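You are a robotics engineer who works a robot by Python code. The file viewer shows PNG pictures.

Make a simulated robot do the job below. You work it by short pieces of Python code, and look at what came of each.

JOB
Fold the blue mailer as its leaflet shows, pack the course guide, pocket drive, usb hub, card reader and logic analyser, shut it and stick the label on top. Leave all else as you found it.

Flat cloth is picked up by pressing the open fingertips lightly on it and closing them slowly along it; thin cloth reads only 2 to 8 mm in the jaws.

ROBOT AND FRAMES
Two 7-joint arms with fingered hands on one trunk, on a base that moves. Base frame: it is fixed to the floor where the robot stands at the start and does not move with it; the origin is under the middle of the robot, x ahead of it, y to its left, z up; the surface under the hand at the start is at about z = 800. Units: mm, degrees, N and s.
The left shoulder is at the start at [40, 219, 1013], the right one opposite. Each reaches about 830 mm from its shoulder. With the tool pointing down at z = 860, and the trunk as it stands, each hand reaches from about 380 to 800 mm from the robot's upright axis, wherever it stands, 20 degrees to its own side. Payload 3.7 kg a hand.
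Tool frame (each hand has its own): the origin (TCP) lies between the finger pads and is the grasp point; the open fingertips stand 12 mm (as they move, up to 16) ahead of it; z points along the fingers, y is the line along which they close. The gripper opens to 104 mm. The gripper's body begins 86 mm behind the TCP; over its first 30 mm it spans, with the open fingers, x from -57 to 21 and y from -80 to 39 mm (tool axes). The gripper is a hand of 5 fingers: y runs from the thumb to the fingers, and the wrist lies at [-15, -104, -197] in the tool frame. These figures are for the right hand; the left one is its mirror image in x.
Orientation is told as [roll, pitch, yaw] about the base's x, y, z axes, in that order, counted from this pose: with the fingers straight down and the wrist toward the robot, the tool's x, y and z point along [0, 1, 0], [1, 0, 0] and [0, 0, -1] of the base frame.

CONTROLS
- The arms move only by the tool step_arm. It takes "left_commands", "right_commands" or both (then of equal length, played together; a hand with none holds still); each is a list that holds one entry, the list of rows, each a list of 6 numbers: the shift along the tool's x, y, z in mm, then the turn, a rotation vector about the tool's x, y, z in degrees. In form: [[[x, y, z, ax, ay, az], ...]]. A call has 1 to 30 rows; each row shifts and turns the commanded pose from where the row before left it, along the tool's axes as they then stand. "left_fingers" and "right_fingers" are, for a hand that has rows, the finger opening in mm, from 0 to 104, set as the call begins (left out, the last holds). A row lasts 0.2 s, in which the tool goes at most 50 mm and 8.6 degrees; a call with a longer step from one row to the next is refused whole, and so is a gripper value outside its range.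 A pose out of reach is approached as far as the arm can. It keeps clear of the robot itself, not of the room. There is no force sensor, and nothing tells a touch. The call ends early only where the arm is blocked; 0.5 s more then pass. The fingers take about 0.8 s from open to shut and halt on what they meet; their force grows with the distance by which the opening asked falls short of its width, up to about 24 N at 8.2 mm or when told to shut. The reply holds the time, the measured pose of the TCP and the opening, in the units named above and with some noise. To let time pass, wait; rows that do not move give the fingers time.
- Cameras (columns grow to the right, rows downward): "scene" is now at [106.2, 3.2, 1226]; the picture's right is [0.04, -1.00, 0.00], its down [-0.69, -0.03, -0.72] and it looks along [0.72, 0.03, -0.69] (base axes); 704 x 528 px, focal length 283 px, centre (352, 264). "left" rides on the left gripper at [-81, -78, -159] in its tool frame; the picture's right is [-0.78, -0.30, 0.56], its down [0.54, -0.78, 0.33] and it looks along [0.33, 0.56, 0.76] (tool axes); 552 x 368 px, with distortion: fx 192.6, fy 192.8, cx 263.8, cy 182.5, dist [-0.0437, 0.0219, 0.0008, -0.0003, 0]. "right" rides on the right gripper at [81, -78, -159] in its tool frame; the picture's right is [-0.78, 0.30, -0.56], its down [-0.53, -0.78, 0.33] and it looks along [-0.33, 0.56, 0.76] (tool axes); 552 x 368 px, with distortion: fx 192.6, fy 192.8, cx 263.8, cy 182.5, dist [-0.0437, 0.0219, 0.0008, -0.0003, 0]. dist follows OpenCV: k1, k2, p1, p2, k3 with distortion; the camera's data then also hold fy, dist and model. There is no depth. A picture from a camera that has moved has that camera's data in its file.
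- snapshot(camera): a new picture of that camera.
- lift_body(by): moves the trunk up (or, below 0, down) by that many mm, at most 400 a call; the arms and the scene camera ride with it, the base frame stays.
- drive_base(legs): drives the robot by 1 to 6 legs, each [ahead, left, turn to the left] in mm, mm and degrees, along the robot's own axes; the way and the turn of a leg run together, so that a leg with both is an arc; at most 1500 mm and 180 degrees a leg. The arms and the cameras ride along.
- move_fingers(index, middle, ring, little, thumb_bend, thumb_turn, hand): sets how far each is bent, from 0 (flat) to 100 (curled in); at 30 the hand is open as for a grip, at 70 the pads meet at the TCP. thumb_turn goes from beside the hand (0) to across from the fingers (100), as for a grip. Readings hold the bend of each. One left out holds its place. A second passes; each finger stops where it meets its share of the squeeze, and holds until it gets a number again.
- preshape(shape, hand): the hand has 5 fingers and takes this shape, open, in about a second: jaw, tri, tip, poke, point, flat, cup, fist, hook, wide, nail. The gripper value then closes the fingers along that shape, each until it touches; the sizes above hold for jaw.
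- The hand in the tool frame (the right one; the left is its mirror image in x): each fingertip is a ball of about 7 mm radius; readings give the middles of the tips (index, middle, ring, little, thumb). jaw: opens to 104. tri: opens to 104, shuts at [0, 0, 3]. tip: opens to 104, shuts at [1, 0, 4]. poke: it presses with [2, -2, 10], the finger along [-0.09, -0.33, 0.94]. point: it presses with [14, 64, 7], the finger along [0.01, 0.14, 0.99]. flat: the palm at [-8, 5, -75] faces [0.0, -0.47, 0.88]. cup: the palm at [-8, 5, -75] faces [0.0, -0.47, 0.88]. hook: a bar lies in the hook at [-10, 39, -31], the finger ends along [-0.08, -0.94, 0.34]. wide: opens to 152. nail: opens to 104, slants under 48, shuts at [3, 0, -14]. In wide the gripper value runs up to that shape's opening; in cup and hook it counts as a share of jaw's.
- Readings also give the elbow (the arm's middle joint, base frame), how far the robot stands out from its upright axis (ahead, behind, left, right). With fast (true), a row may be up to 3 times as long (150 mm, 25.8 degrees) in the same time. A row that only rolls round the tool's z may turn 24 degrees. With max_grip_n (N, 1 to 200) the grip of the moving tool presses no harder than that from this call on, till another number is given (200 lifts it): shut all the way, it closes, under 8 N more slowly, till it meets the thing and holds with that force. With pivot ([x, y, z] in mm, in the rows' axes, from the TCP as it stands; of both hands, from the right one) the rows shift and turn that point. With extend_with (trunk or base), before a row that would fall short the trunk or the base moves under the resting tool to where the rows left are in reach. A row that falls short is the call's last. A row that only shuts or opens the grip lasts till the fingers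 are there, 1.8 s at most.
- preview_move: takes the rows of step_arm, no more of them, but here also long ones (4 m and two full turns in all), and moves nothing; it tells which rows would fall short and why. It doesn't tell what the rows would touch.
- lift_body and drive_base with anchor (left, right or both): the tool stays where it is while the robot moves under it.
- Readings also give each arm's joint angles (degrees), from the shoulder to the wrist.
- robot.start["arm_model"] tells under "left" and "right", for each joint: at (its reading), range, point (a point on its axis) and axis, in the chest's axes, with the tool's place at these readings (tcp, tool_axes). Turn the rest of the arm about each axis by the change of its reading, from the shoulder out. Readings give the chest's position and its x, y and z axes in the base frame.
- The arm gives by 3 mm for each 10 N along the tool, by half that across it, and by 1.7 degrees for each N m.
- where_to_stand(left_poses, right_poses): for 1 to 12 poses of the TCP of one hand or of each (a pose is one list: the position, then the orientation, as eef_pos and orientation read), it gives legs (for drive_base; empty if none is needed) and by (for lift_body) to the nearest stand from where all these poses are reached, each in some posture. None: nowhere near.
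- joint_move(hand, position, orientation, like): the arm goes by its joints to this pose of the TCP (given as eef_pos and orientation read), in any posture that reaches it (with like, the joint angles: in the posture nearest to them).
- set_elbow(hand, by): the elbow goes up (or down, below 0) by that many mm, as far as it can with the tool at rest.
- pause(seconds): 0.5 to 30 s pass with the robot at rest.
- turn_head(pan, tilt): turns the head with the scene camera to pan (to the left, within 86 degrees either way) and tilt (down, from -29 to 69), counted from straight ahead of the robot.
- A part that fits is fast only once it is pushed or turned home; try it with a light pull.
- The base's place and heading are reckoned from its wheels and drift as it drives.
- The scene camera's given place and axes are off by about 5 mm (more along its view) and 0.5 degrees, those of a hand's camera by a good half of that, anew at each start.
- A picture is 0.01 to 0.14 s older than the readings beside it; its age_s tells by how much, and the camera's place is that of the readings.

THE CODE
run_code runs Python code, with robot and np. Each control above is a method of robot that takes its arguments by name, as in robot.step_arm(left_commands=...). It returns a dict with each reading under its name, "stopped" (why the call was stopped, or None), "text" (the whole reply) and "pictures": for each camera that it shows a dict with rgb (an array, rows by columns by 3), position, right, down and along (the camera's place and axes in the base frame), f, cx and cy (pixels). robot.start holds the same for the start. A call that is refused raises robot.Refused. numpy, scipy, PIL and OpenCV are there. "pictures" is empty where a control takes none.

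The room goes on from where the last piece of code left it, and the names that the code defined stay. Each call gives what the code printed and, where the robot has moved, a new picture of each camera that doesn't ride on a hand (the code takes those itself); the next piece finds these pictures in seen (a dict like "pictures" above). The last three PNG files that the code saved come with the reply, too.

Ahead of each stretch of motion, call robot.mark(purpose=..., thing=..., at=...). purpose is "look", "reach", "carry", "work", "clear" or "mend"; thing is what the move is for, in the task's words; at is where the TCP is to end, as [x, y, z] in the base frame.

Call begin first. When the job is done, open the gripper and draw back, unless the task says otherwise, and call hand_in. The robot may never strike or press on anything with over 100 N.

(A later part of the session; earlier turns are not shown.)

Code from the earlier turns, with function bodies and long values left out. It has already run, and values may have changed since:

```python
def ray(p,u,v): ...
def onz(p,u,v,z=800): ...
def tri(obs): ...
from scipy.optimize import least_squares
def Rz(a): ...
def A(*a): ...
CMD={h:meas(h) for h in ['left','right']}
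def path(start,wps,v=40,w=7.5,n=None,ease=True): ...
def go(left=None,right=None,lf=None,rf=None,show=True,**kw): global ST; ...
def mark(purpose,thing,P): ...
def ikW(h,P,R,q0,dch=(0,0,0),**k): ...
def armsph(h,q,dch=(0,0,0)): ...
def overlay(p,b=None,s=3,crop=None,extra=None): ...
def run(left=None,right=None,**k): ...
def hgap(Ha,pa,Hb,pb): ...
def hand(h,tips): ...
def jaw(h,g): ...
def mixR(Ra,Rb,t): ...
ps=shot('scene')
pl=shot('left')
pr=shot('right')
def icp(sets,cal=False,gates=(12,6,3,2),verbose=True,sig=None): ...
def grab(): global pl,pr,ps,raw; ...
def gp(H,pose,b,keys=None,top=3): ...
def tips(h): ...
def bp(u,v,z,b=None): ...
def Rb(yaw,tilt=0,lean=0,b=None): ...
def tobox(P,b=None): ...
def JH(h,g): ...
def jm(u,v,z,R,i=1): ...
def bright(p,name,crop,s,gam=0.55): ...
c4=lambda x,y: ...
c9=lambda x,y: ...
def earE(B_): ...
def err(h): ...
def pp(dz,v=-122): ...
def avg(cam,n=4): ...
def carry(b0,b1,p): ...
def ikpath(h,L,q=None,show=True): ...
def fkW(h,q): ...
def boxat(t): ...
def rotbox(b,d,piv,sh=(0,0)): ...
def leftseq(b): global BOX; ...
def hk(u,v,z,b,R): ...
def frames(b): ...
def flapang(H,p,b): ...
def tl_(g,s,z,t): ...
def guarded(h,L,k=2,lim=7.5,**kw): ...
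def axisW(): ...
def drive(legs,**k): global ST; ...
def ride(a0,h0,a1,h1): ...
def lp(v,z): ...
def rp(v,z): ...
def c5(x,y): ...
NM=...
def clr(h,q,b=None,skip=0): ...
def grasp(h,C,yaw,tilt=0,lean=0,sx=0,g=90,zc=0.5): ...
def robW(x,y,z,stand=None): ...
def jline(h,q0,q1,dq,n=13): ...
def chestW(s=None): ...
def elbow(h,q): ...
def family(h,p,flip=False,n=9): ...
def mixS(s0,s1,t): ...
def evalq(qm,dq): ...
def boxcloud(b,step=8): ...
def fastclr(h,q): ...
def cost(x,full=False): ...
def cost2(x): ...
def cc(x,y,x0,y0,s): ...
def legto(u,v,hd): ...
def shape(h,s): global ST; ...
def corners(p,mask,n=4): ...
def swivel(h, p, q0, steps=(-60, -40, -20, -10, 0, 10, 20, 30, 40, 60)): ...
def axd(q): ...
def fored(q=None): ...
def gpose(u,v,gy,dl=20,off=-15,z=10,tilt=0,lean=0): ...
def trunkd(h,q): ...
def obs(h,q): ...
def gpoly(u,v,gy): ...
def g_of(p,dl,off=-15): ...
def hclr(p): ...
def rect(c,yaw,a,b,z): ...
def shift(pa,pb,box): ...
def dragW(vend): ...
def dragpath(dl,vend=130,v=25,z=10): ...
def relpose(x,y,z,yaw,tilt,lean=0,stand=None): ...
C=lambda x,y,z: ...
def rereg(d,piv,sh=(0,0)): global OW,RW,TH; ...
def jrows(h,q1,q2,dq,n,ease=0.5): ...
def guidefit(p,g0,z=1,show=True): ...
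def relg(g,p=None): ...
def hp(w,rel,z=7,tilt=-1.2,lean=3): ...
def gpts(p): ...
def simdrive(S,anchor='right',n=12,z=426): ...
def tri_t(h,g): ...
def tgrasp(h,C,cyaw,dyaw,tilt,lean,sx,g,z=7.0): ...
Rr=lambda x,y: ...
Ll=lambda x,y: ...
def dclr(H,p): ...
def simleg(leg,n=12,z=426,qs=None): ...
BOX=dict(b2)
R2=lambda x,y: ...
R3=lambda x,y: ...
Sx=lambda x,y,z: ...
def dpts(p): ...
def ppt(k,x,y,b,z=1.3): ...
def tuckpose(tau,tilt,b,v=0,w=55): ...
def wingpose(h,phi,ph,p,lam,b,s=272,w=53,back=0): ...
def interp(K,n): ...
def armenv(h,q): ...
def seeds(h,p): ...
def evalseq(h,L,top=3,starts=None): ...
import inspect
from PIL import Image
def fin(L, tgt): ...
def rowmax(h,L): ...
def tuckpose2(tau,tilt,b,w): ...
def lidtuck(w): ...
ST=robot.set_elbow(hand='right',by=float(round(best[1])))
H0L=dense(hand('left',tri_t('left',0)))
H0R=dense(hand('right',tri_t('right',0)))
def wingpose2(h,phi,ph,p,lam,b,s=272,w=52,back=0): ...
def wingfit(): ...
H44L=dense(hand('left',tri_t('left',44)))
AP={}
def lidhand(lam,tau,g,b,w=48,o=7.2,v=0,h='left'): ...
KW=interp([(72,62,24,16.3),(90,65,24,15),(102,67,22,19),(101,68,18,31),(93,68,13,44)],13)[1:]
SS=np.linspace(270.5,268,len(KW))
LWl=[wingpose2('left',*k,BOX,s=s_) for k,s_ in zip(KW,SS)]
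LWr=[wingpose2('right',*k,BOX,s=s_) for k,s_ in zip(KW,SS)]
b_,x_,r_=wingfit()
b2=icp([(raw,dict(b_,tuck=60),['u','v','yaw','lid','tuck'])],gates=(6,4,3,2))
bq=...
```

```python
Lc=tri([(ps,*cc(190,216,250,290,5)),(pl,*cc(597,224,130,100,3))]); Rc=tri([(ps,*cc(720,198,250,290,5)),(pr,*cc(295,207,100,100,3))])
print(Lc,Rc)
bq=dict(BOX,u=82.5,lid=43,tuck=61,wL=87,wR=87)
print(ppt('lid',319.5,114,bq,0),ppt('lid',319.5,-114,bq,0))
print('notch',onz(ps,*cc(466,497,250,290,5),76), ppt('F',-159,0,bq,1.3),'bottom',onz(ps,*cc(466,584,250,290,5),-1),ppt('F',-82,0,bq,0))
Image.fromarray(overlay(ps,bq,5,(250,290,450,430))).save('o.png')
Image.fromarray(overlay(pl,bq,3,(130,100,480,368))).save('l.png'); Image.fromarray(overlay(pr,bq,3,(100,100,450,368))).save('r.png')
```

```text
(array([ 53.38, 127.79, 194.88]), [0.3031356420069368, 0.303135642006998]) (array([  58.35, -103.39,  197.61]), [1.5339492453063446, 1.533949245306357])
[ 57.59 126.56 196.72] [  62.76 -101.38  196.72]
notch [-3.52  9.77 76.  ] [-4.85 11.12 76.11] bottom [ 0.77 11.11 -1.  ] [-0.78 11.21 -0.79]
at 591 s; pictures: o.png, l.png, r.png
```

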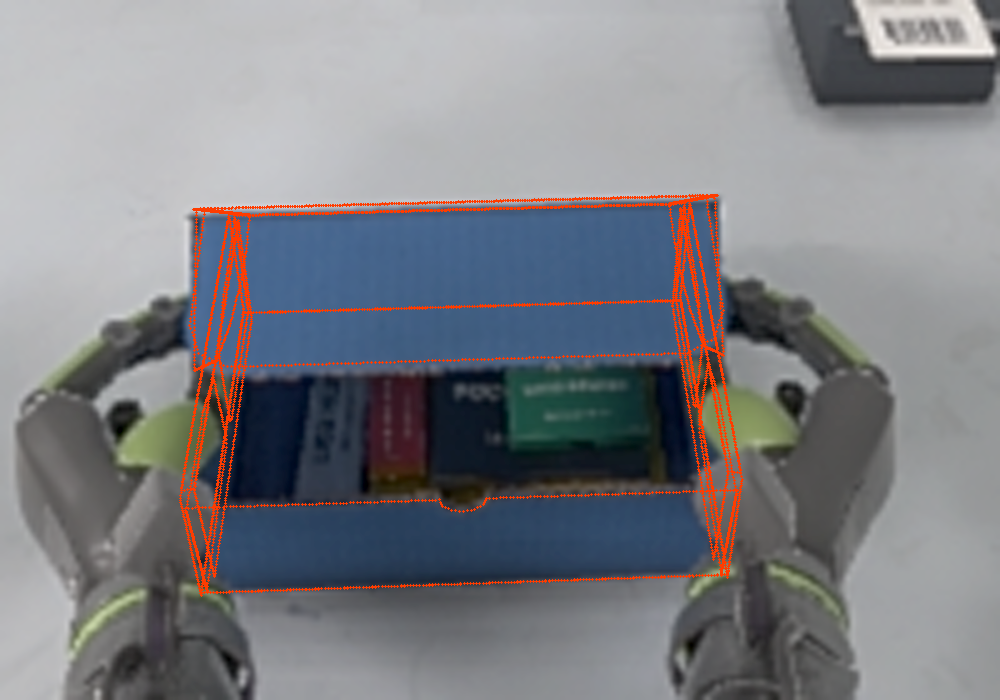

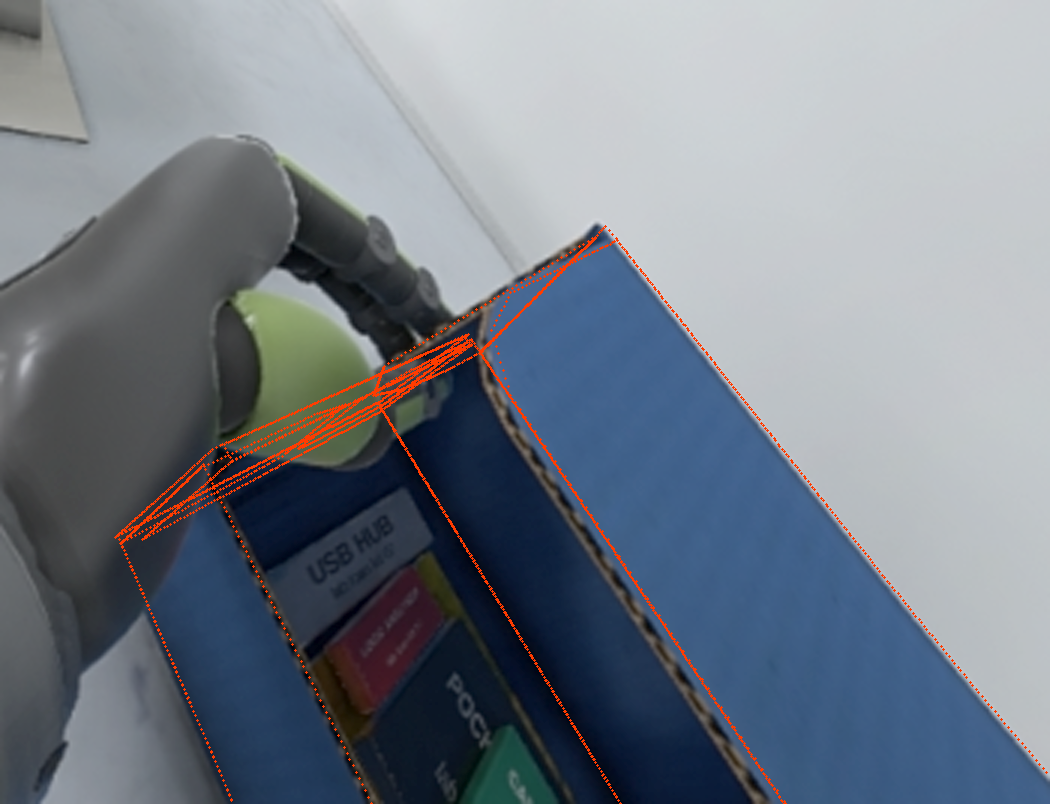

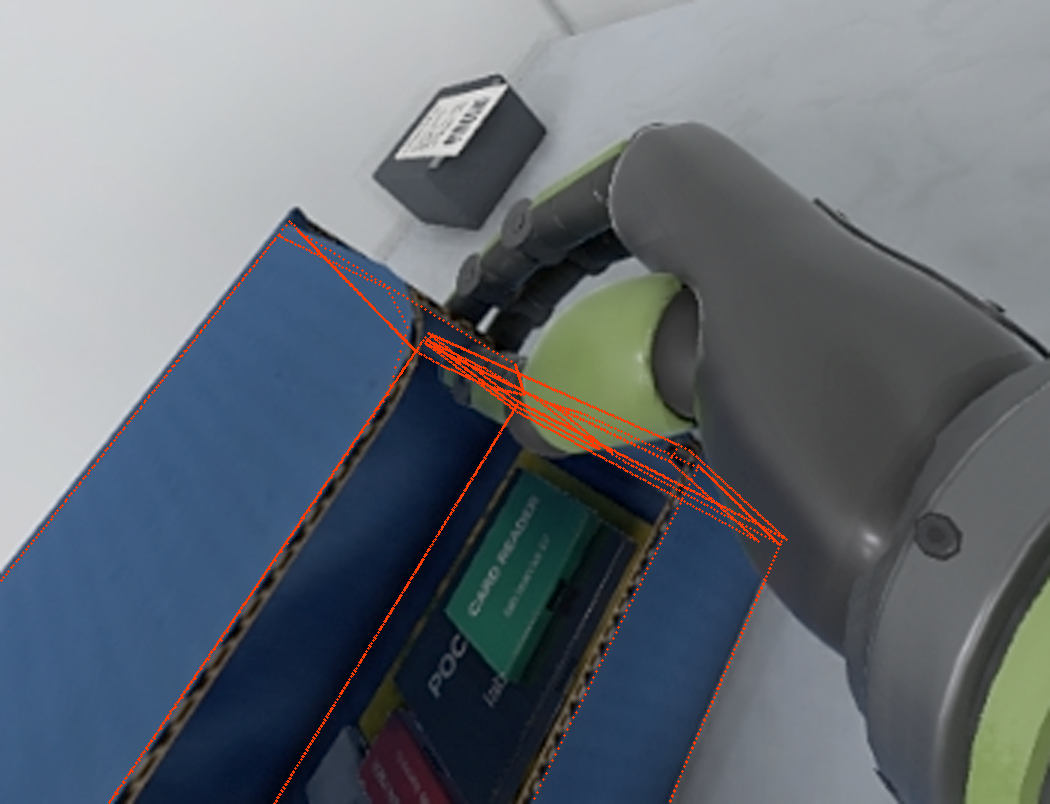

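```python
BOX.update(u=83.2,v=12.5,yaw=1.3,B=91.3,lid=41.7,tuck=62,wL=87,wR=87); BT=boxcloud(BOX)
print(ppt('lid',319.5,0,BOX,0)); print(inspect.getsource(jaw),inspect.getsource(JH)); print(np.round(jaw('left',58),1))
from scipy.optimize import brentq
def lidhand(lam,tau,g,b,w=48,o=7.2,v=0,h='left'):
    bb=dict(b,lid=lam,tuck=tau); T=np.array(jaw(h,g)); ft=(T[0]+T[1])/2; th=T[4]; D=np.linalg.norm((ft-th)[1:])
    a=ppt('tuck',319.5+w,v,bb,-7.6)
    d=brentq(lambda d:np.linalg.norm(ppt('lid',319.5-d,v,bb,-o)-a)-D,-10,120); c=ppt('lid',319.5-d,v,bb,-o)
    e=Rz(-b['yaw'])@(c-a); tl=np.degrees(np.arctan2(e[2],e[0]))+np.degrees(np.arctan2((ft-th)[2],(ft-th)[1]))
    R=Rb(0,tl,0,b); return (a-R@th,R),bb,d,tl
J58=JH('left',58); keep=[i for i,n_ in enumerate(J58[1]) if n_[-1]!='3']; J58b=(J58[0][keep],[J58[1][i] for i in keep])
for lam,tau in ((42,61),(42,80),(42,106),(55,106),(64,106),(70,106)):
    p,bb,d,tl=lidhand(lam,tau,58,BOX)
    print(lam,tau,np.round(p[0]),round(d),round(tl),gp(J58b,p,bb,top=1),gp(J58,p,bb,top=3),'tip',np.round(tobox(ppt('tuck',391,0,bb,0))))
qR=np.array(ST['right_joint angles']); qL=np.array(ST['left_joint angles'])
c0=lidhand(41.7,62,58,BOX)[0]; preJ=(c0[0]+A(-4,0,36),Rb(0,0,0))
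Lout=[(CMD['left'][0]+A(-6,8,3),CMD['left'][1],14),(CMD['left'][0]+A(-48,28,10),CMD['left'][1],22),(A(-35,150,205),mixR(CMD['left'][1],preJ[1],.3)),(A(5,60,262),mixR(CMD['left'][1],preJ[1],.72)),preJ]
LL=path(CMD['left'],Lout,v=40,w=7.5); Q=ikpath('left',LL,qL,show=False)
for p,q_ in zip(LL,Q): print(np.round(p[0]),np.round(q_),gp(H44L,p,BOX,top=1),hgap(H44L,p,H0R,CMD['right']),armenv('left',q_).round())
La=[lidhand(l,t,58,BOX)[0] for l,t in ((42,62),(42,106),(55,106),(70,106))]+[(bp(-68,0,86),Rb(0,10))]
ikpath('left',La,Q[-1]);
```

```text
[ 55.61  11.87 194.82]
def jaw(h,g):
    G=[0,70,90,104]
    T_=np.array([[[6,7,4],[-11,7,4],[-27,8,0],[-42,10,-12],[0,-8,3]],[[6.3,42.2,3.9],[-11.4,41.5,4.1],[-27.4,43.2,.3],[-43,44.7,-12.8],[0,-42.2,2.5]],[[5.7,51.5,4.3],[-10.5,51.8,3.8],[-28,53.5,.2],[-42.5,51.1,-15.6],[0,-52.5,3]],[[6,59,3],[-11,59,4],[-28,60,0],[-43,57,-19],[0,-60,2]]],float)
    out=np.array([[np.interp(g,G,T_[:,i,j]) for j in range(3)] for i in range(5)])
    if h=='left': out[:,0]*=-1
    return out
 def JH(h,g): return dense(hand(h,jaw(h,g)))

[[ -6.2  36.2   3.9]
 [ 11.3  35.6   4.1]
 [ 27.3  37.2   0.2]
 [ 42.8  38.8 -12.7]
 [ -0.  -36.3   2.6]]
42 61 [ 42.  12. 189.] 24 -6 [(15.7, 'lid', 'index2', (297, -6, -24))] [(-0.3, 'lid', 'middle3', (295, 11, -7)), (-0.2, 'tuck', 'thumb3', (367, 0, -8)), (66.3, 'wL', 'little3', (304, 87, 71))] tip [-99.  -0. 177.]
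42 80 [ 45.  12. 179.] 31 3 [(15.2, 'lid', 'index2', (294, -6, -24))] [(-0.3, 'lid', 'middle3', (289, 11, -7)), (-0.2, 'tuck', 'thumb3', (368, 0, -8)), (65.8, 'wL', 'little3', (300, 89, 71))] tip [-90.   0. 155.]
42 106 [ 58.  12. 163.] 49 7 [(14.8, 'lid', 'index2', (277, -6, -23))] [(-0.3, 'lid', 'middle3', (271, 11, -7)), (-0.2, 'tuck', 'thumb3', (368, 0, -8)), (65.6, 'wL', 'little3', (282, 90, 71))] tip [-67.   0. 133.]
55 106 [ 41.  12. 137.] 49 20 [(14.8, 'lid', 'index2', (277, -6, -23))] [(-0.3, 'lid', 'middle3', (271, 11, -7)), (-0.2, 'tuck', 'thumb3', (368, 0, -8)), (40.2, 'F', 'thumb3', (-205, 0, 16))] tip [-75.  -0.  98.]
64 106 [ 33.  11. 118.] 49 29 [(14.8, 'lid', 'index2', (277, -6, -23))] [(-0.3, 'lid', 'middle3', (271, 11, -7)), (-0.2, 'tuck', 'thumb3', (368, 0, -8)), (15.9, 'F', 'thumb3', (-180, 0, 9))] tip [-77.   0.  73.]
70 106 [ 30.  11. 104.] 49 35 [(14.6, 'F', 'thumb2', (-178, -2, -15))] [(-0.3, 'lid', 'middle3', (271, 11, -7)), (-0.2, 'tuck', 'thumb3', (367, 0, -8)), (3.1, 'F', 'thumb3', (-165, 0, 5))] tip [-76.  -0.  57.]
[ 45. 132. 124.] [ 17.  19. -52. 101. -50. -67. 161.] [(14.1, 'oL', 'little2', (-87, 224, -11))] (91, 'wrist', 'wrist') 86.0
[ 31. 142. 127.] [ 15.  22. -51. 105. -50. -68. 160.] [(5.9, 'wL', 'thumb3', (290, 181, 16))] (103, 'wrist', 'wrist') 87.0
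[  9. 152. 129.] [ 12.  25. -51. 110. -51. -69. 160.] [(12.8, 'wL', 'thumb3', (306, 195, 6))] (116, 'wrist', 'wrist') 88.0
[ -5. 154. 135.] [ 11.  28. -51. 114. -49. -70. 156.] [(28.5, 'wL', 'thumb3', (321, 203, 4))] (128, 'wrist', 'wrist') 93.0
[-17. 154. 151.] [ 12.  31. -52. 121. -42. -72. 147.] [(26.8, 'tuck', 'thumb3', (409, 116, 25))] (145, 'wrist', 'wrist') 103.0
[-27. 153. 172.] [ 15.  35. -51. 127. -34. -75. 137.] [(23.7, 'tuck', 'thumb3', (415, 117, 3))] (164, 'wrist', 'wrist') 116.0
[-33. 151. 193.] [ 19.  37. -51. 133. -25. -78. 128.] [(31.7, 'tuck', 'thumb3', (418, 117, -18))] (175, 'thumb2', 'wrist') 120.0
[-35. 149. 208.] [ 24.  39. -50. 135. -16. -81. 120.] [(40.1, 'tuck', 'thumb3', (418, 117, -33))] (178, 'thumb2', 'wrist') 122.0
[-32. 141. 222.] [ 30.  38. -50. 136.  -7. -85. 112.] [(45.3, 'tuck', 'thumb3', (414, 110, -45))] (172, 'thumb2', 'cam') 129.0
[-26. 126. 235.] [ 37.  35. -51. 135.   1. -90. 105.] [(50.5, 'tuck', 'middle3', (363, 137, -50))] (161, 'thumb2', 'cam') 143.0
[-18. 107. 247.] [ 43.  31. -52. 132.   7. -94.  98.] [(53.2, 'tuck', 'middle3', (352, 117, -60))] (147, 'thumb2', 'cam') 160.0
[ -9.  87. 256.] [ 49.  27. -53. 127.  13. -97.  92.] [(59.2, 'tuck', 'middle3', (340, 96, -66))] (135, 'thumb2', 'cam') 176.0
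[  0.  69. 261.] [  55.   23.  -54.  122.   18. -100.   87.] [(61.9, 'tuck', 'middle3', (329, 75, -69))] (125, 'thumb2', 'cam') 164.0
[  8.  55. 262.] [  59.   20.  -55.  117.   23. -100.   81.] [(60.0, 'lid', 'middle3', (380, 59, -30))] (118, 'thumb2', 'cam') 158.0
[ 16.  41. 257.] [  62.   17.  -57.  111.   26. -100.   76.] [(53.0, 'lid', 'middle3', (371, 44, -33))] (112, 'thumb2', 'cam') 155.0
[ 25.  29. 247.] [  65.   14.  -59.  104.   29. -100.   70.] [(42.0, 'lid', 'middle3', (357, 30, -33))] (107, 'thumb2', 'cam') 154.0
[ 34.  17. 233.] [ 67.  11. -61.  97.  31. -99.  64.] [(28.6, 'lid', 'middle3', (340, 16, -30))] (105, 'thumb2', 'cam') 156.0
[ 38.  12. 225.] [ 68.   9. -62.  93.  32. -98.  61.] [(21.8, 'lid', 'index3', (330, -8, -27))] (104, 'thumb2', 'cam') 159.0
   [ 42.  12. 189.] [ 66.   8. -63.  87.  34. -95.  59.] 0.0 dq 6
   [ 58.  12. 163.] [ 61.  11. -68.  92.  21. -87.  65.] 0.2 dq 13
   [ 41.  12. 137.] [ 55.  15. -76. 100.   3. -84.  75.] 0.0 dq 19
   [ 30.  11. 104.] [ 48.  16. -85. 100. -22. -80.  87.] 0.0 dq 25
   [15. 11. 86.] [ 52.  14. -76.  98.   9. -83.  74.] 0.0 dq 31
at 591 s; pictures: none, as the robot has not moved
```

```python
Lout[0]=(CMD['left'][0]+A(-6,6,3),CMD['left'][1],14); Lout[1]=(CMD['left'][0]+A(-48,21,10),CMD['left'][1],22)
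LL=path(CMD['left'],Lout,v=40,w=7.5)
print(min(gp(H44L,p,BOX,top=1)[0] for p in LL),len(LL))
mark('reach','mailer lid and tuck',preJ[0])
run(left=[CMD['left']]+LL,lf=44)
grab()
Image.fromarray(overlay(ps,BOX,5,(250,290,450,430))).save('o.png')
Image.fromarray(overlay(pl,BOX,2)).save('l.png'); Image.fromarray(overlay(pr,BOX,2)).save('r.png')
```

```text
(8.8, 'wL', 'thumb3', (294, 184, 18)) 17
left P [ 38.6   9.1 227. ] err [ 0.2 -2.5  1.9] rot err [-0.1 -0.1  0.3] gap 43.0 tri elbow [-174.  272.  322.] q [69.2, 9.5, -64.2, 93.9, 33.7, -97.7, 63.4]
    tips(tool) [[-8.8, 29.2, 3.8], [7.7, 29.6, 4.7], [25.1, -7.0, -56.2], [36.1, -8.1, -61.6], [-0.1, -30.5, 3.3]]
    index [ 68.    1.1 223.3] middle [ 68.   17.6 222.3] thumb [  8.1   8.1 223.6]
right P [  53.5 -102.1  121.2] err [-0.  -0.5 -0.4] rot err [-0.  -0.  -0.2] gap 0.2 tri elbow [-355. -308.  130.] q [11.8, 20.1, -45.7, 104.2, -53.4, -68.8, 159.8]
    tips(tool) [[9.4, 6.4, 3.6], [-8.8, 5.1, 4.2], [-25.3, -4.3, -66.0], [-37.2, -4.9, -71.4], [-0.5, -8.2, 3.3]]
    index [  61.2 -105.8  129.5] middle [  57.4 -105.9  111.7] thumb [ 53.1 -93.3 120. ]
t 596.5 stopped None chest [-491.7   -3.2  425.6]
at 596 s; pictures: scene, o.png, l.png, r.png
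```

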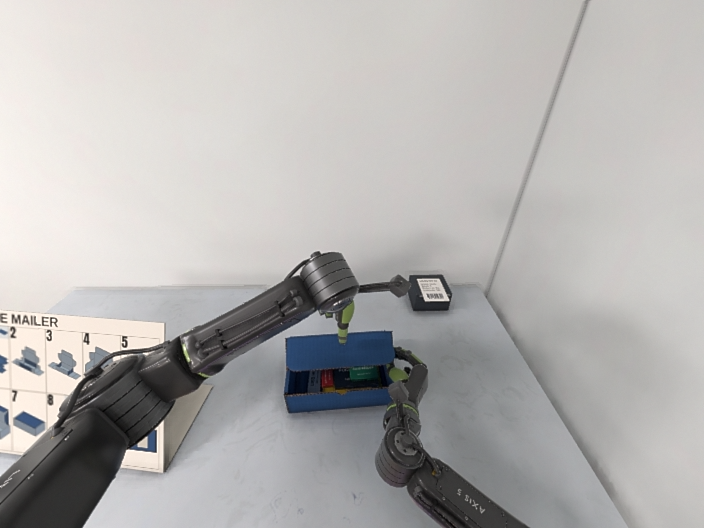

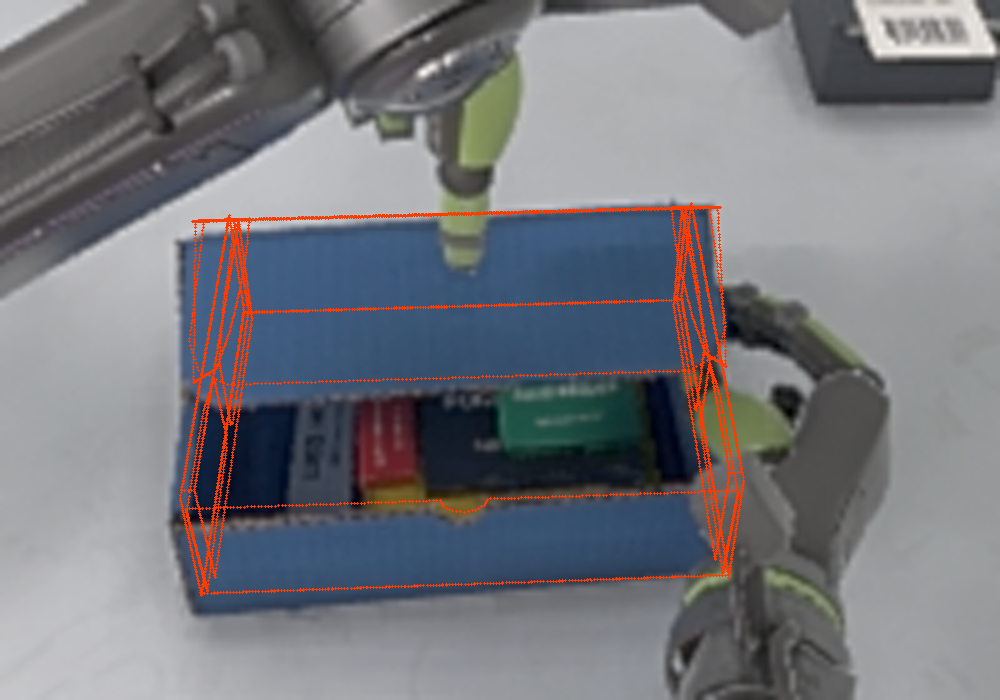

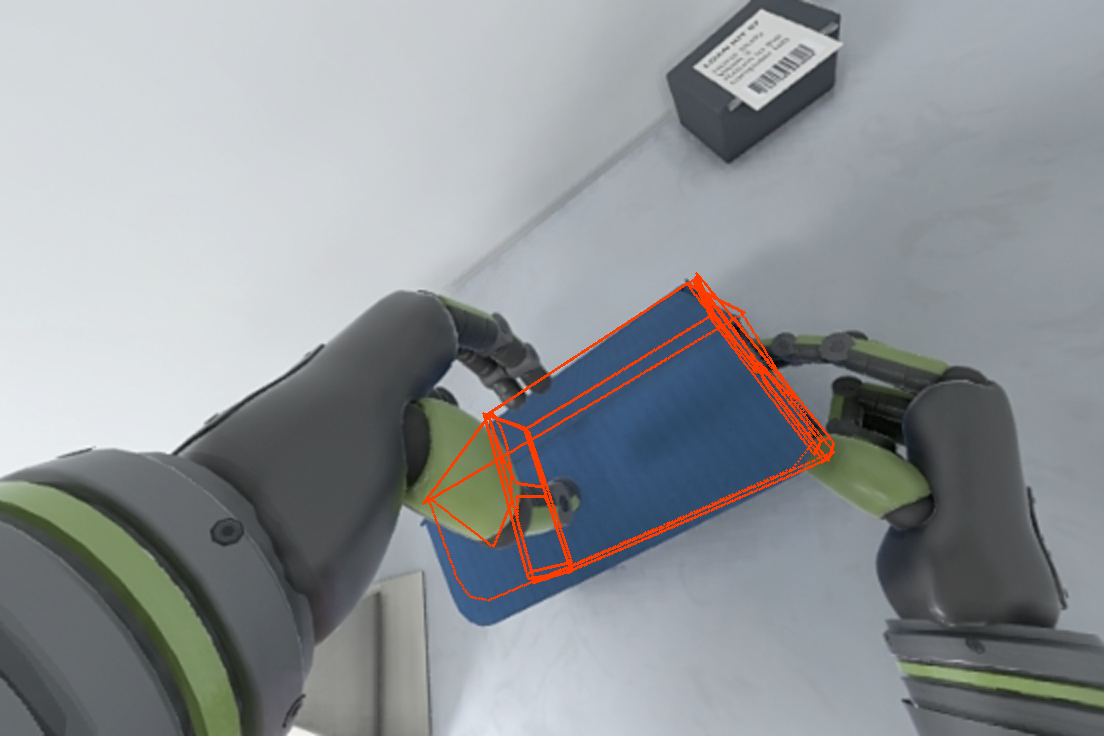

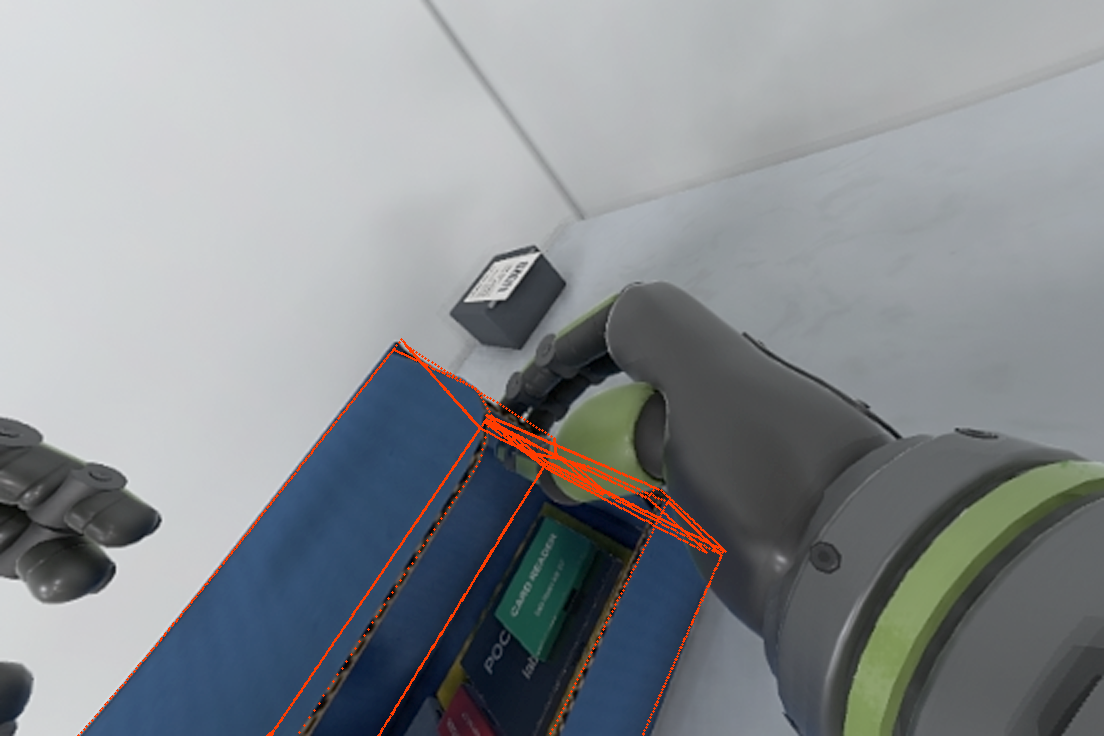

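```python
bq=icp([(raw,dict(BOX,u=79,v=16,yaw=3.2,lid=42.5),['u','v','yaw','lid','tuck'])],gates=(6,4,3,2))
bq2=icp([(raw,bq,['u','v','yaw','B','lid','tuck'])],gates=(3,2))
Image.fromarray(overlay(ps,bq2,5,(250,290,450,430))).save('o.png')
Image.fromarray(overlay(pl,bq2,3,(170,100,520,368))).save('l.png'); Image.fromarray(overlay(pr,bq2,3,(50,130,400,368))).save('r.png')
```

```text
u 77.0(0.3) v 17.7(0.3) yaw 4.9(0.2) lid 41.1(0.0) tuck 56.5(0.6)
  n,px [(225, 0.74), (394, 0.54), (371, 0.2)]
u 75.9(0.3) v 17.0(0.2) yaw 4.3(0.1) B 89.2(0.3) lid 43.4(0.4) tuck 55.1(0.6)
  n,px [(225, 0.44), (367, 0.16), (367, 0.13)]
at 596 s; pictures: o.png, l.png, r.png
```

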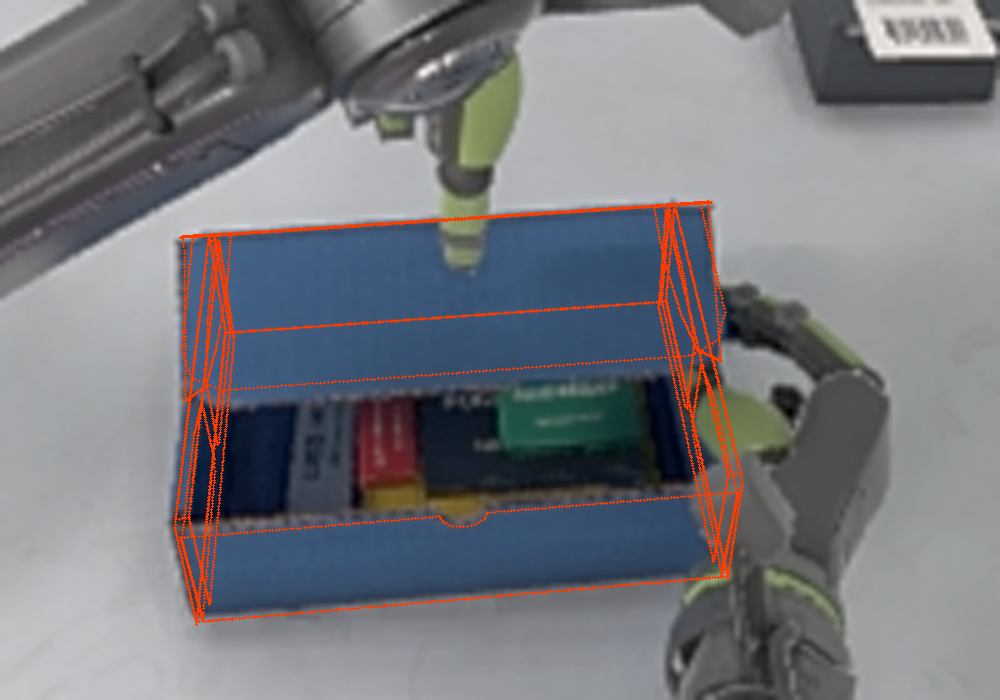

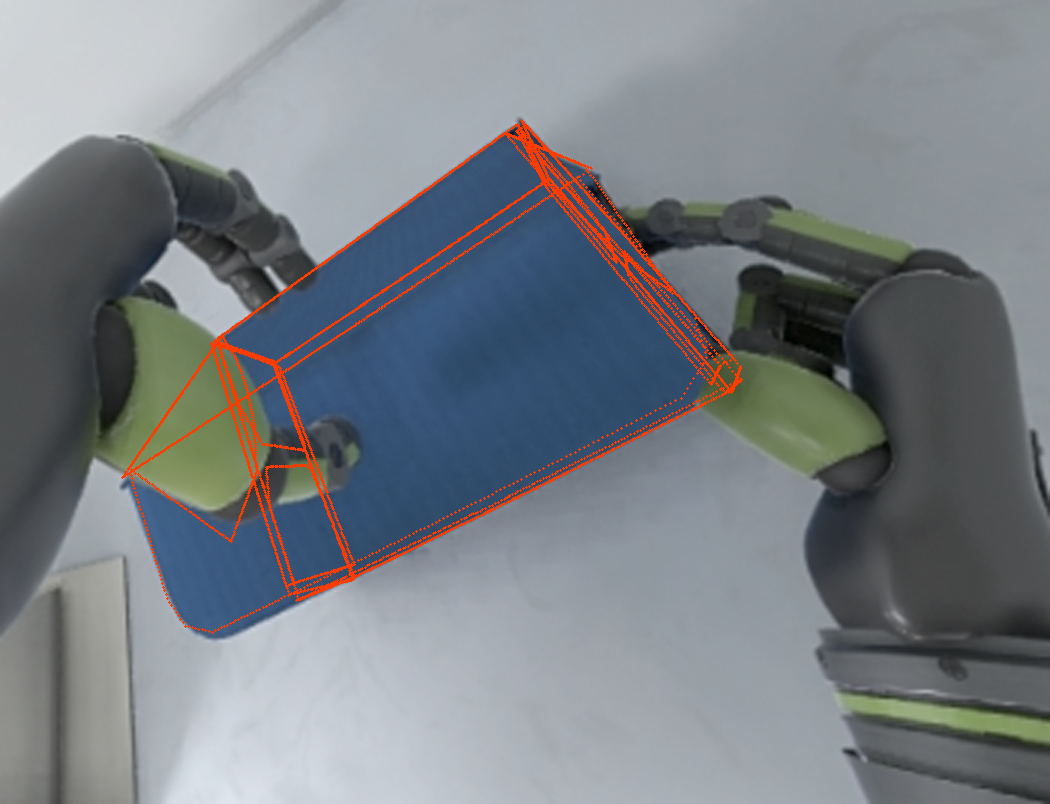

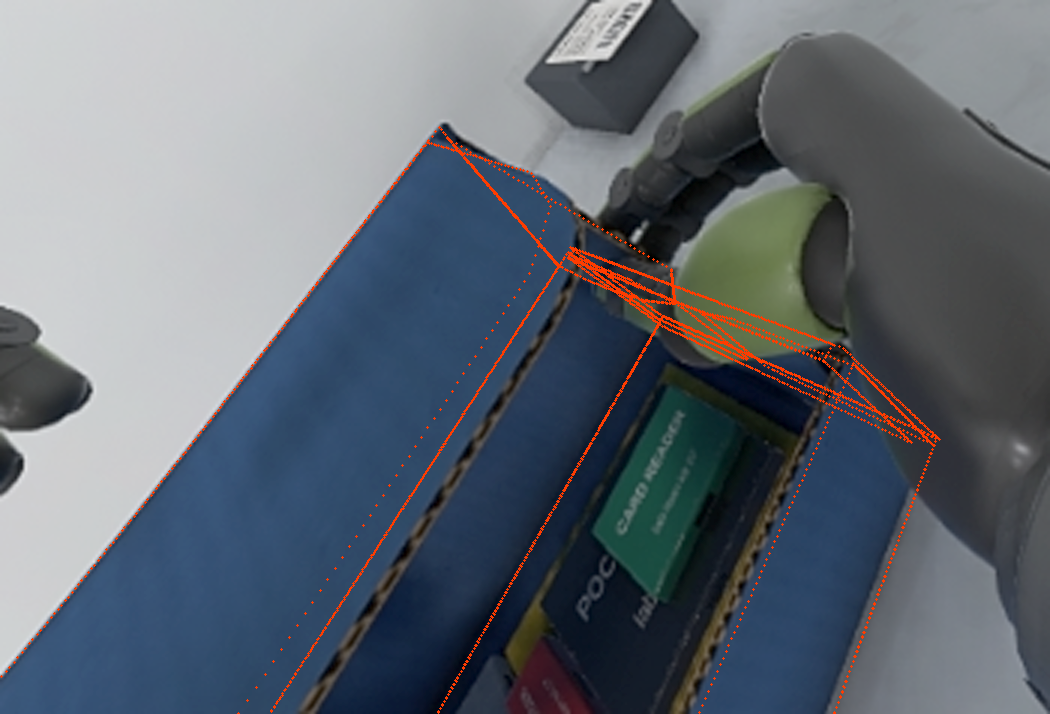

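```python
EDG={'crease':('lid',(319.5,-114,0),(319.5,114,0)),'tip':('tuck',(391,-92,1.3),(391,92,1.3)),'Ftop':('F',(-159,-122,1.3),(-159,122,1.3)),'Fbot':('F',(-82,-122,0),(-82,122,0)),
     'hinge':('lid',(160,-114,0),(160,114,0))}
def mfit(obs_,b,keys,pts=()):
    def r(x):
        bb=dict(b,**dict(zip(keys,x))); o=[]
        for p,e,px in obs_:
            k,a,c=EDG[e]; a=ppt(k,a[0],a[1],bb,a[2]); c=ppt(k,c[0],c[1],bb,c[2]); d=ray(p,*px); n=np.cross(c-a,d); n/=np.linalg.norm(n); o.append(n@(a-p['position']))
        for p,(k,x_,y_,z_),px in pts:
            X=ppt(k,x_,y_,bb,z_); d=ray(p,*px); e1=np.cross(d,A(0,0,1)); e1/=np.linalg.norm(e1); e2=np.cross(d,e1); o+= [e1@(X-p['position']),e2@(X-p['position'])]
        return np.r_[o,(x-np.array([b[k] for k in keys]))/8]
    o=least_squares(r,[b[k] for k in keys]); bb=dict(b,**dict(zip(keys,map(float,o.x)))); print({k:round(bb[k],1) for k in keys},np.round(o.fun[:-len(keys)],1)); return bb
S_=lambda x,y:cc(x,y,250,290,5); R__=lambda x,y:cc(x,y,50,130,3); L__=lambda x,y:cc(x,y,170,100,3)
bq=mfit([(ps,'tip',S_(240,405)),(ps,'tip',S_(640,376)),(ps,'Ftop',S_(240,520)),(ps,'Ftop',S_(640,493)),(ps,'Fbot',S_(220,613)),(ps,'Fbot',S_(640,586)),
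  (pr,'tip',R__(520,375)),(pr,'tip',R__(320,700)),(pr,'crease',R__(300,305)),(pr,'crease',R__(60,605)),(pr,'Ftop',R__(808,425)),(pr,'Ftop',R__(697,680)),(pl,'hinge',L__(420,195)),(pl,'hinge',L__(330,259)),(pl,'tip',L__(260,622))],
  dict(BOX,u=78,v=16.5,yaw=3.5),['u','v','yaw','B','lid','tuck','F'],
  [(ps,('lid',319.5,114,0),S_(177,241)),(ps,('lid',319.5,-114,0),S_(712,207)),(pr,('lid',319.5,-114,0),R__(445,123)),(pl,('lid',319.5,114,0),L__(122,486)),(ps,('F',-159,0,1.3),S_(461,505))])
Image.fromarray(overlay(ps,bq,5,(250,290,450,430))).save('o.png')
Image.fromarray(overlay(pl,bq,3,(170,100,520,368))).save('l.png'); Image.fromarray(overlay(pr,bq,3,(50,130,400,368))).save('r.png')
```

```text
{'u': 78.3, 'v': 17.5, 'yaw': 3.9, 'B': 93.2, 'lid': 39.8, 'tuck': 59.8, 'F': 87.9} [ 0.1  0.5  0.6 -0.7  1.5 -1.3  0.1 -0.6  0.6  0.8  0.8 -0.5  1.   0.8 -0.8  0.9  0.1  0.3  0.3 -1.8  0.2  1.5  0.   0.1 -0.1]
at 596 s; pictures: o.png, l.png, r.png
```

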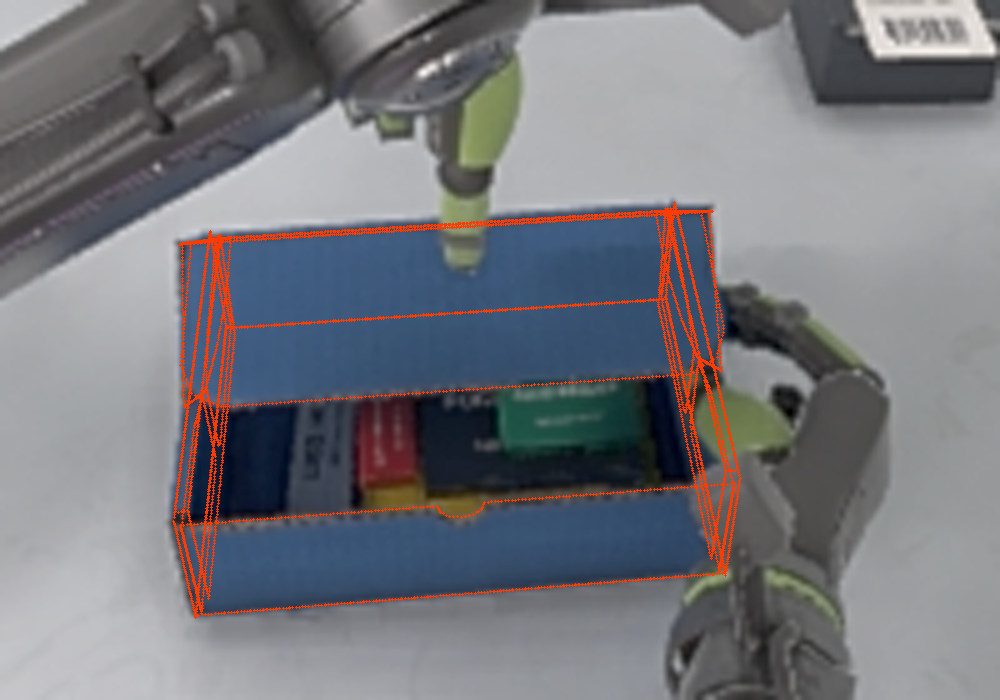

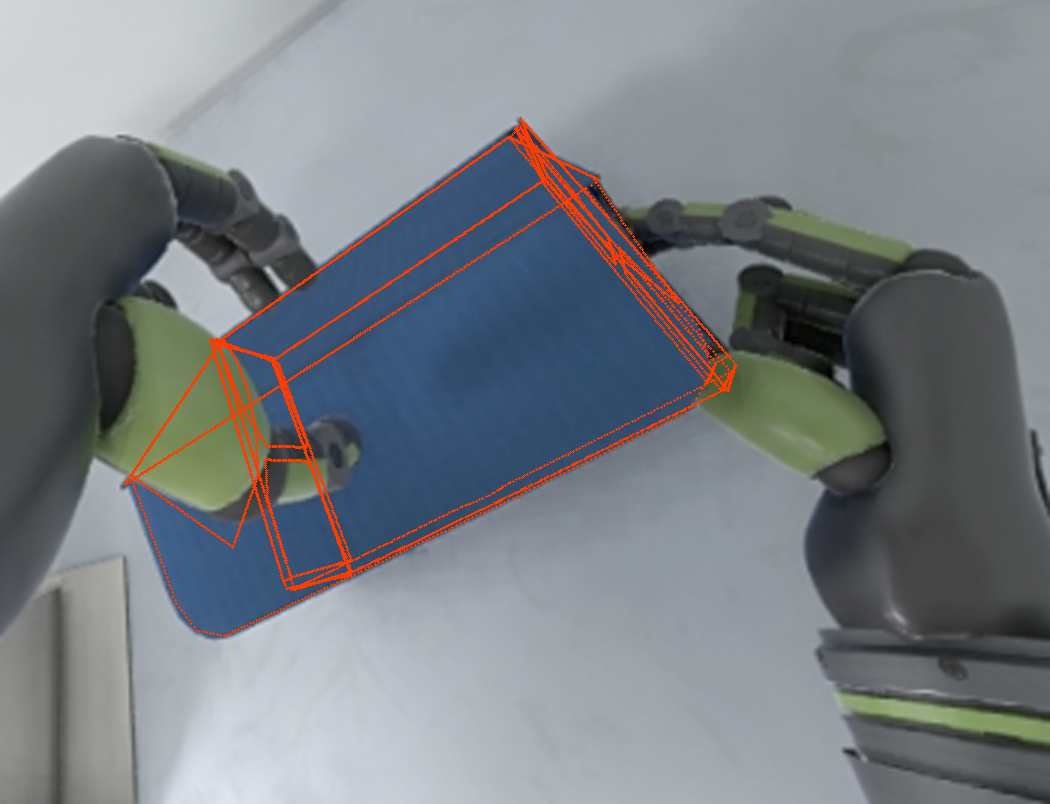

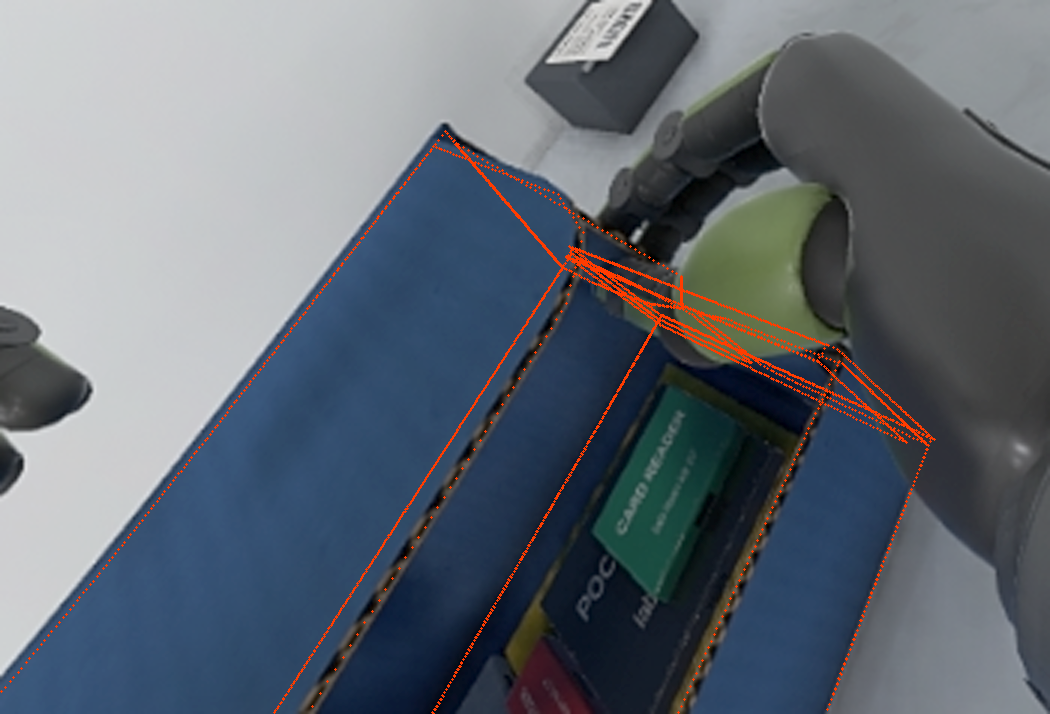

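```python
BOX.update(bq); BT=boxcloud(BOX)
print(NM)
BT2=boxcloud(dict(BOX,lid=65,tuck=105))
def backpose(yaw,tilt,lean,g,v,z,b=BOX):
    R=Rb(yaw,tilt,lean,b); T=tri_t('right',g); Tw=T@R.T
    Rb_,tb=frames(b)['B']; nrm=Rb_@A(0,0,1)   # inward normal
    tp=Tw[[0,1,4]]; i=np.argmax(tp@nrm)
    c=ppt('B',82+z,v,b,-7.3); return (c-tp[i],R),i,(tp[i]-tp)@nrm
qLc=[ikW('left',*lidhand(l,106,58,BOX,v=-15)[0],A(61,11,-68,92,21,-87,65))[0] for l in (40,55,68)]
LS=[armsph('left',q) for q in qLc]
res=[]
Hs={g:hand('right',tri_t('right',g)) for g in (0,50,90)}
import itertools
for g,yaw,tilt,lean,v in itertools.product((0,50,90),(45,60,75,90),(0,12,24,36),(-20,-10,0,10),(-20,-50,-80)):
    p,i,dd=backpose(yaw,tilt,lean,g,v,55)
    wr=p[0]+p[1]@A(-15,-104,-197)
    if np.linalg.norm(wr-robW(40,-219,213))>597: continue
    S,nm=Hs[g]; X=S[:,:3]@p[1].T+p[0]; k=np.array([n_[-1]!='3' for n_ in nm])
    c=min((BT.query(X[k])[0]-S[k,3]).min(),(BT2.query(X[k])[0]-S[k,3]).min(),(X[:,2]-S[:,3]).min())
    if c<5: continue
    q,e=ikW('right',*p,A(60,35,-50,50,60,-50,50),iters=30)
    if e>1: continue
    cs,r_=armsph('right',q); n=len(cs)-11
    ca=min((BT.query(cs[n:])[0]-r_[n:]).min(),min((np.linalg.norm(cs[:,None]-c2[None],axis=2)-r_[:,None]-r2).min() for c2,r2 in LS))
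    res.append((min(c*2,ca),g,yaw,tilt,lean,v,i,np.round(dd),round(c),round(ca),np.round(q)))
for v in (-20,-50,-80):
    for r_ in sorted([x for x in res if x[5]==v],key=lambda x:-x[0])[:7]: print(r_[1:])
```

```text
['index', 'ring', 'little', 'thumb', 'i2', 'l2', 'ik', 'lk', 'th2', 'thenar', 'palm', 'palm2', 'wr0', 'wrist', 'cam', 'camarm', 'fore0', 'fore1', 'fore2', 'fore3', 'fore4', 'fore5', 'fore6', 'up0', 'up1', 'up2', 'up3']
at 596 s; pictures: none, as the robot has not moved
```

```python
print(robW(40,-219,213), chestW())
res=[]
for g,yaw,tilt,lean,v in itertools.product((0,50,90),(30,45,60,75,90),(0,12,24,36,48),(-30,-15,0,15),(-20,-50,-80,-105)):
    p,i,dd=backpose(yaw,tilt,lean,g,v,60)
    wr=p[0]+p[1]@A(-15,-104,-197)
    S,nm=Hs[g]; X=S[:,:3]@p[1].T+p[0]; k=np.array([n_[-1]!='3' for n_ in nm])
    d1=np.minimum(BT.query(X[k])[0],BT2.query(X[k])[0])-S[k,3]
    res.append((round(d1.min()),np.array(nm)[k][d1.argmin()],g,yaw,tilt,lean,v,i,np.round(dd),np.round(wr),round(np.linalg.norm(wr-robW(40,-219,213)))))
for r_ in sorted(res,key=lambda x:-min(x[0],8)*10+x[-1]*.3)[:25]: print(r_)
```

```text
[-436.41 -218.58  213.  ] (array([-491.73,   -3.21,  425.6 ]), array([[ 1.  , -0.07,  0.  ],
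       [ 0.07,  1.  , -0.  ],
       [-0.  ,  0.  ,  1.  ]]))
(7, np.str_('index2'), 0, 75, 36, 15, -105, np.int64(0), array([ 0., 16.,  2.]), array([ 179., -295.,  147.]), 624)
(7, np.str_('index2'), 0, 75, 24, 15, -105, np.int64(0), array([ 0., 16.,  3.]), array([ 195., -273.,  187.]), 634)
(4, np.str_('index2'), 0, 60, 36, 0, -105, np.int64(0), array([ 0., 15.,  1.]), array([ 102., -279.,  157.]), 545)
(7, np.str_('thumb2'), 0, 75, 12, 15, -105, np.int64(0), array([ 0., 16.,  3.]), array([ 210., -242.,  221.]), 647)
(6, np.str_('index2'), 0, 75, 48, 15, -105, np.int64(0), array([ 0., 16.,  2.]), array([ 165., -308.,  103.]), 618)
(5, np.str_('index2'), 0, 75, 12, 0, -105, np.int64(0), array([ 0., 17.,  4.]), array([ 167., -234.,  233.]), 604)
(2, np.str_('index2'), 0, 60, 24, -15, -105, np.int64(0), array([ 0., 15.,  1.]), array([  80., -240.,  199.]), 517)
(2, np.str_('thumb2'), 0, 60, 12, -15, -105, np.int64(0), array([ 0., 15.,  0.]), array([  86., -207.,  233.]), 523)
(6, np.str_('index2'), 0, 90, 48, 15, -105, np.int64(0), array([ 0., 17.,  5.]), array([ 224., -302.,  103.]), 674)
(6, np.str_('index2'), 0, 90, 24, 15, -20, np.int64(0), array([ 0., 17.,  7.]), array([ 238., -176.,  187.]), 676)
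(6, np.str_('index2'), 0, 90, 24, 15, -50, np.int64(0), array([ 0., 17.,  7.]), array([ 240., -206.,  187.]), 677)
(6, np.str_('index2'), 0, 90, 36, 15, -105, np.int64(0), array([ 0., 17.,  6.]), array([ 234., -286.,  147.]), 677)
(6, np.str_('index2'), 50, 90, 24, 15, -80, np.int64(0), array([ 0., 17.,  0.]), array([ 241., -259.,  177.]), 679)
(6, np.str_('index2'), 0, 90, 24, 15, -105, np.int64(0), array([ 0., 17.,  7.]), array([ 243., -261.,  187.]), 682)
(6, np.str_('index2'), 50, 90, 12, 15, -20, np.int64(0), array([ 0., 17.,  4.]), array([ 245., -167.,  216.]), 683)
(6, np.str_('index2'), 50, 90, 24, 15, -105, np.int64(0), array([ 0., 17.,  0.]), array([ 242., -283.,  177.]), 683)
(6, np.str_('index2'), 90, 90, 12, 15, -50, np.int64(0), array([ 0., 17.,  2.]), array([ 247., -216.,  212.]), 684)
(6, np.str_('index2'), 0, 90, 12, 15, -20, np.int64(0), array([ 0., 17.,  7.]), array([ 244., -142.,  221.]), 685)
(6, np.str_('index2'), 0, 90, 12, 15, -50, np.int64(0), array([ 0., 17.,  7.]), array([ 246., -172.,  221.]), 685)
(6, np.str_('index2'), 0, 90, 12, 15, -80, np.int64(0), array([ 0., 17.,  7.]), array([ 249., -202.,  221.]), 685)
(6, np.str_('index2'), 50, 90, 12, 15, -80, np.int64(0), array([ 0., 17.,  4.]), array([ 249., -227.,  216.]), 685)
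(6, np.str_('index2'), 90, 90, 12, 15, -80, np.int64(0), array([ 0., 17.,  2.]), array([ 249., -246.,  212.]), 686)
(6, np.str_('index2'), 0, 90, 12, 15, -105, np.int64(0), array([ 0., 17.,  7.]), array([ 250., -227.,  221.]), 687)
(6, np.str_('index2'), 50, 90, 12, 15, -105, np.int64(0), array([ 0., 17.,  4.]), array([ 251., -252.,  216.]), 688)
(6, np.str_('index2'), 90, 90, 12, 15, -105, np.int64(0), array([ 0., 17.,  2.]), array([ 251., -271.,  212.]), 689)
at 596 s; pictures: none, as the robot has not moved
```

```python
vL=-55
qL=np.array(ST['left_joint angles']); qR=np.array(ST['right_joint angles'])
La=[lidhand(l,t,58,BOX,v=vL)[0] for l,t in ((40,60),(40,85),(42,110),(53,110),(62,110),(67,110))]
Qa=ikpath('left',La,qL)
LS=[armsph('left',q) for q in Qa]
print('left vs right now',hgap(J58,La[0],H0R,CMD['right']))
out_=[]
for yaw,tilt,lean,v,z in itertools.product((50,60,70),(24,36,46),(-8,0,8),(-90,-102),(45,58)):
    p,i,dd=backpose(yaw,tilt,lean,0,v,z)
    wr=p[0]+p[1]@A(-15,-104,-197); D=np.linalg.norm(wr-robW(40,-219,213))
    if D>585: continue
    S,nm=Hs[0]; X=S[:,:3]@p[1].T+p[0]; k=np.array([n_[-1]!='3' for n_ in nm])
    d1=np.minimum(BT.query(X[k])[0],BT2.query(X[k])[0])-S[k,3]
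    q,e=ikW('right',*p,A(50,45,-40,60,60,-40,50),iters=40)
    cs,r_=armsph('right',q); n=len(cs)-11
    ca=min((np.linalg.norm(cs[:,None]-c2[None],axis=2)-r_[:,None]-r2).min() for c2,r2 in LS)
    out_.append((round(d1.min(),1),str(np.array(nm)[k][d1.argmin()]),yaw,tilt,lean,v,z,int(i),round(D),round(ca),round(armenv('right',q)),np.round(q),round(e,1)))
for r_ in sorted(out_,key=lambda x:-x[0])[:12]: print(r_)
```

```text
[ 38. -40. 190.] [ 68.  -0. -66.  80.  34. -96.  65.] 0.1 dq 14
   [ 43. -40. 176.] [ 66.   3. -72.  87.  24. -92.  71.] 0.1 dq 11
   [ 54. -39. 157.] [ 64.   3. -74.  86.  19. -88.  73.] 0.0 dq 5
   [ 41. -40. 136.] [ 60.   5. -82.  93.   5. -88.  81.] 0.3 dq 15
   [ 33. -41. 116.] [ 57.   6. -88.  94.  -8. -87.  88.] 0.1 dq 13
   [ 30. -41. 105.] [ 55.   6. -92.  93. -16. -87.  92.] 0.0 dq 7
left vs right now (55, 'thumb3', 'thenar')
(np.float64(4.6), 'index2', 70, 24, 0, -102, 58, 0, 582, 9, 89, array([  71.,    5.,  -36.,    5.,  106.,  -69., -108.]), np.float64(11.7))
(np.float64(3.9), 'index2', 70, 24, 0, -102, 45, 0, 584, 31, 99, array([  65.,    9.,  -39.,    5.,  108.,  -68., -103.]), np.float64(22.3))
(np.float64(3.2), 'index2', 70, 36, 0, -102, 58, 0, 580, 39, 114, array([  54.,   15.,  -31.,   25.,  112.,  -66., -100.]), np.float64(25.3))
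(np.float64(3.0), 'index2', 60, 36, 0, -102, 45, 0, 547, 46, 89, array([  59.,   11.,  -27.,    7.,  114.,  -63., -109.]), np.float64(0.9))
(np.float64(3.0), 'index2', 70, 36, 0, -102, 45, 0, 583, 42, 103, array([  53.,   15.,  -30.,   25.,  112.,  -66., -101.]), np.float64(30.7))
(np.float64(2.8), 'thumb2', 60, 36, 0, -102, 58, 0, 544, 62, 102, array([  53.,   15.,  -29.,   23.,  112.,  -60., -100.]), np.float64(0.1))
(np.float64(2.5), 'index2', 70, 46, 0, -102, 58, 0, 583, 28, 85, array([  50.,   15.,  -23.,   25.,  116.,  -70., -106.]), np.float64(37.3))
(np.float64(2.4), 'index2', 70, 24, -8, -102, 58, 0, 563, 48, 106, array([  60.,   13.,  -38.,   20.,  105.,  -63., -101.]), np.float64(0.1))
(np.float64(2.3), 'thumb2', 60, 24, -8, -102, 58, 0, 533, 46, 97, array([ 51.,  22., -43.,  45., 102., -47., -81.]), np.float64(0.1))
(np.float64(2.2), 'thumb2', 60, 24, -8, -102, 45, 0, 534, 52, 95, array([ 51.,  20., -42.,  41., 103., -48., -85.]), np.float64(0.1))
(np.float64(1.7), 'thumb2', 60, 46, 0, -102, 58, 0, 545, 44, 91, array([  60.,   10.,  -18.,    5.,  118.,  -70., -120.]), np.float64(6.3))
(np.float64(1.4), 'index2', 60, 36, -8, -102, 58, 0, 531, 53, 104, array([  48.,   18.,  -30.,   35.,  112.,  -54., -101.]), np.float64(0.2))
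at 596 s; pictures: none, as the robot has not moved
```

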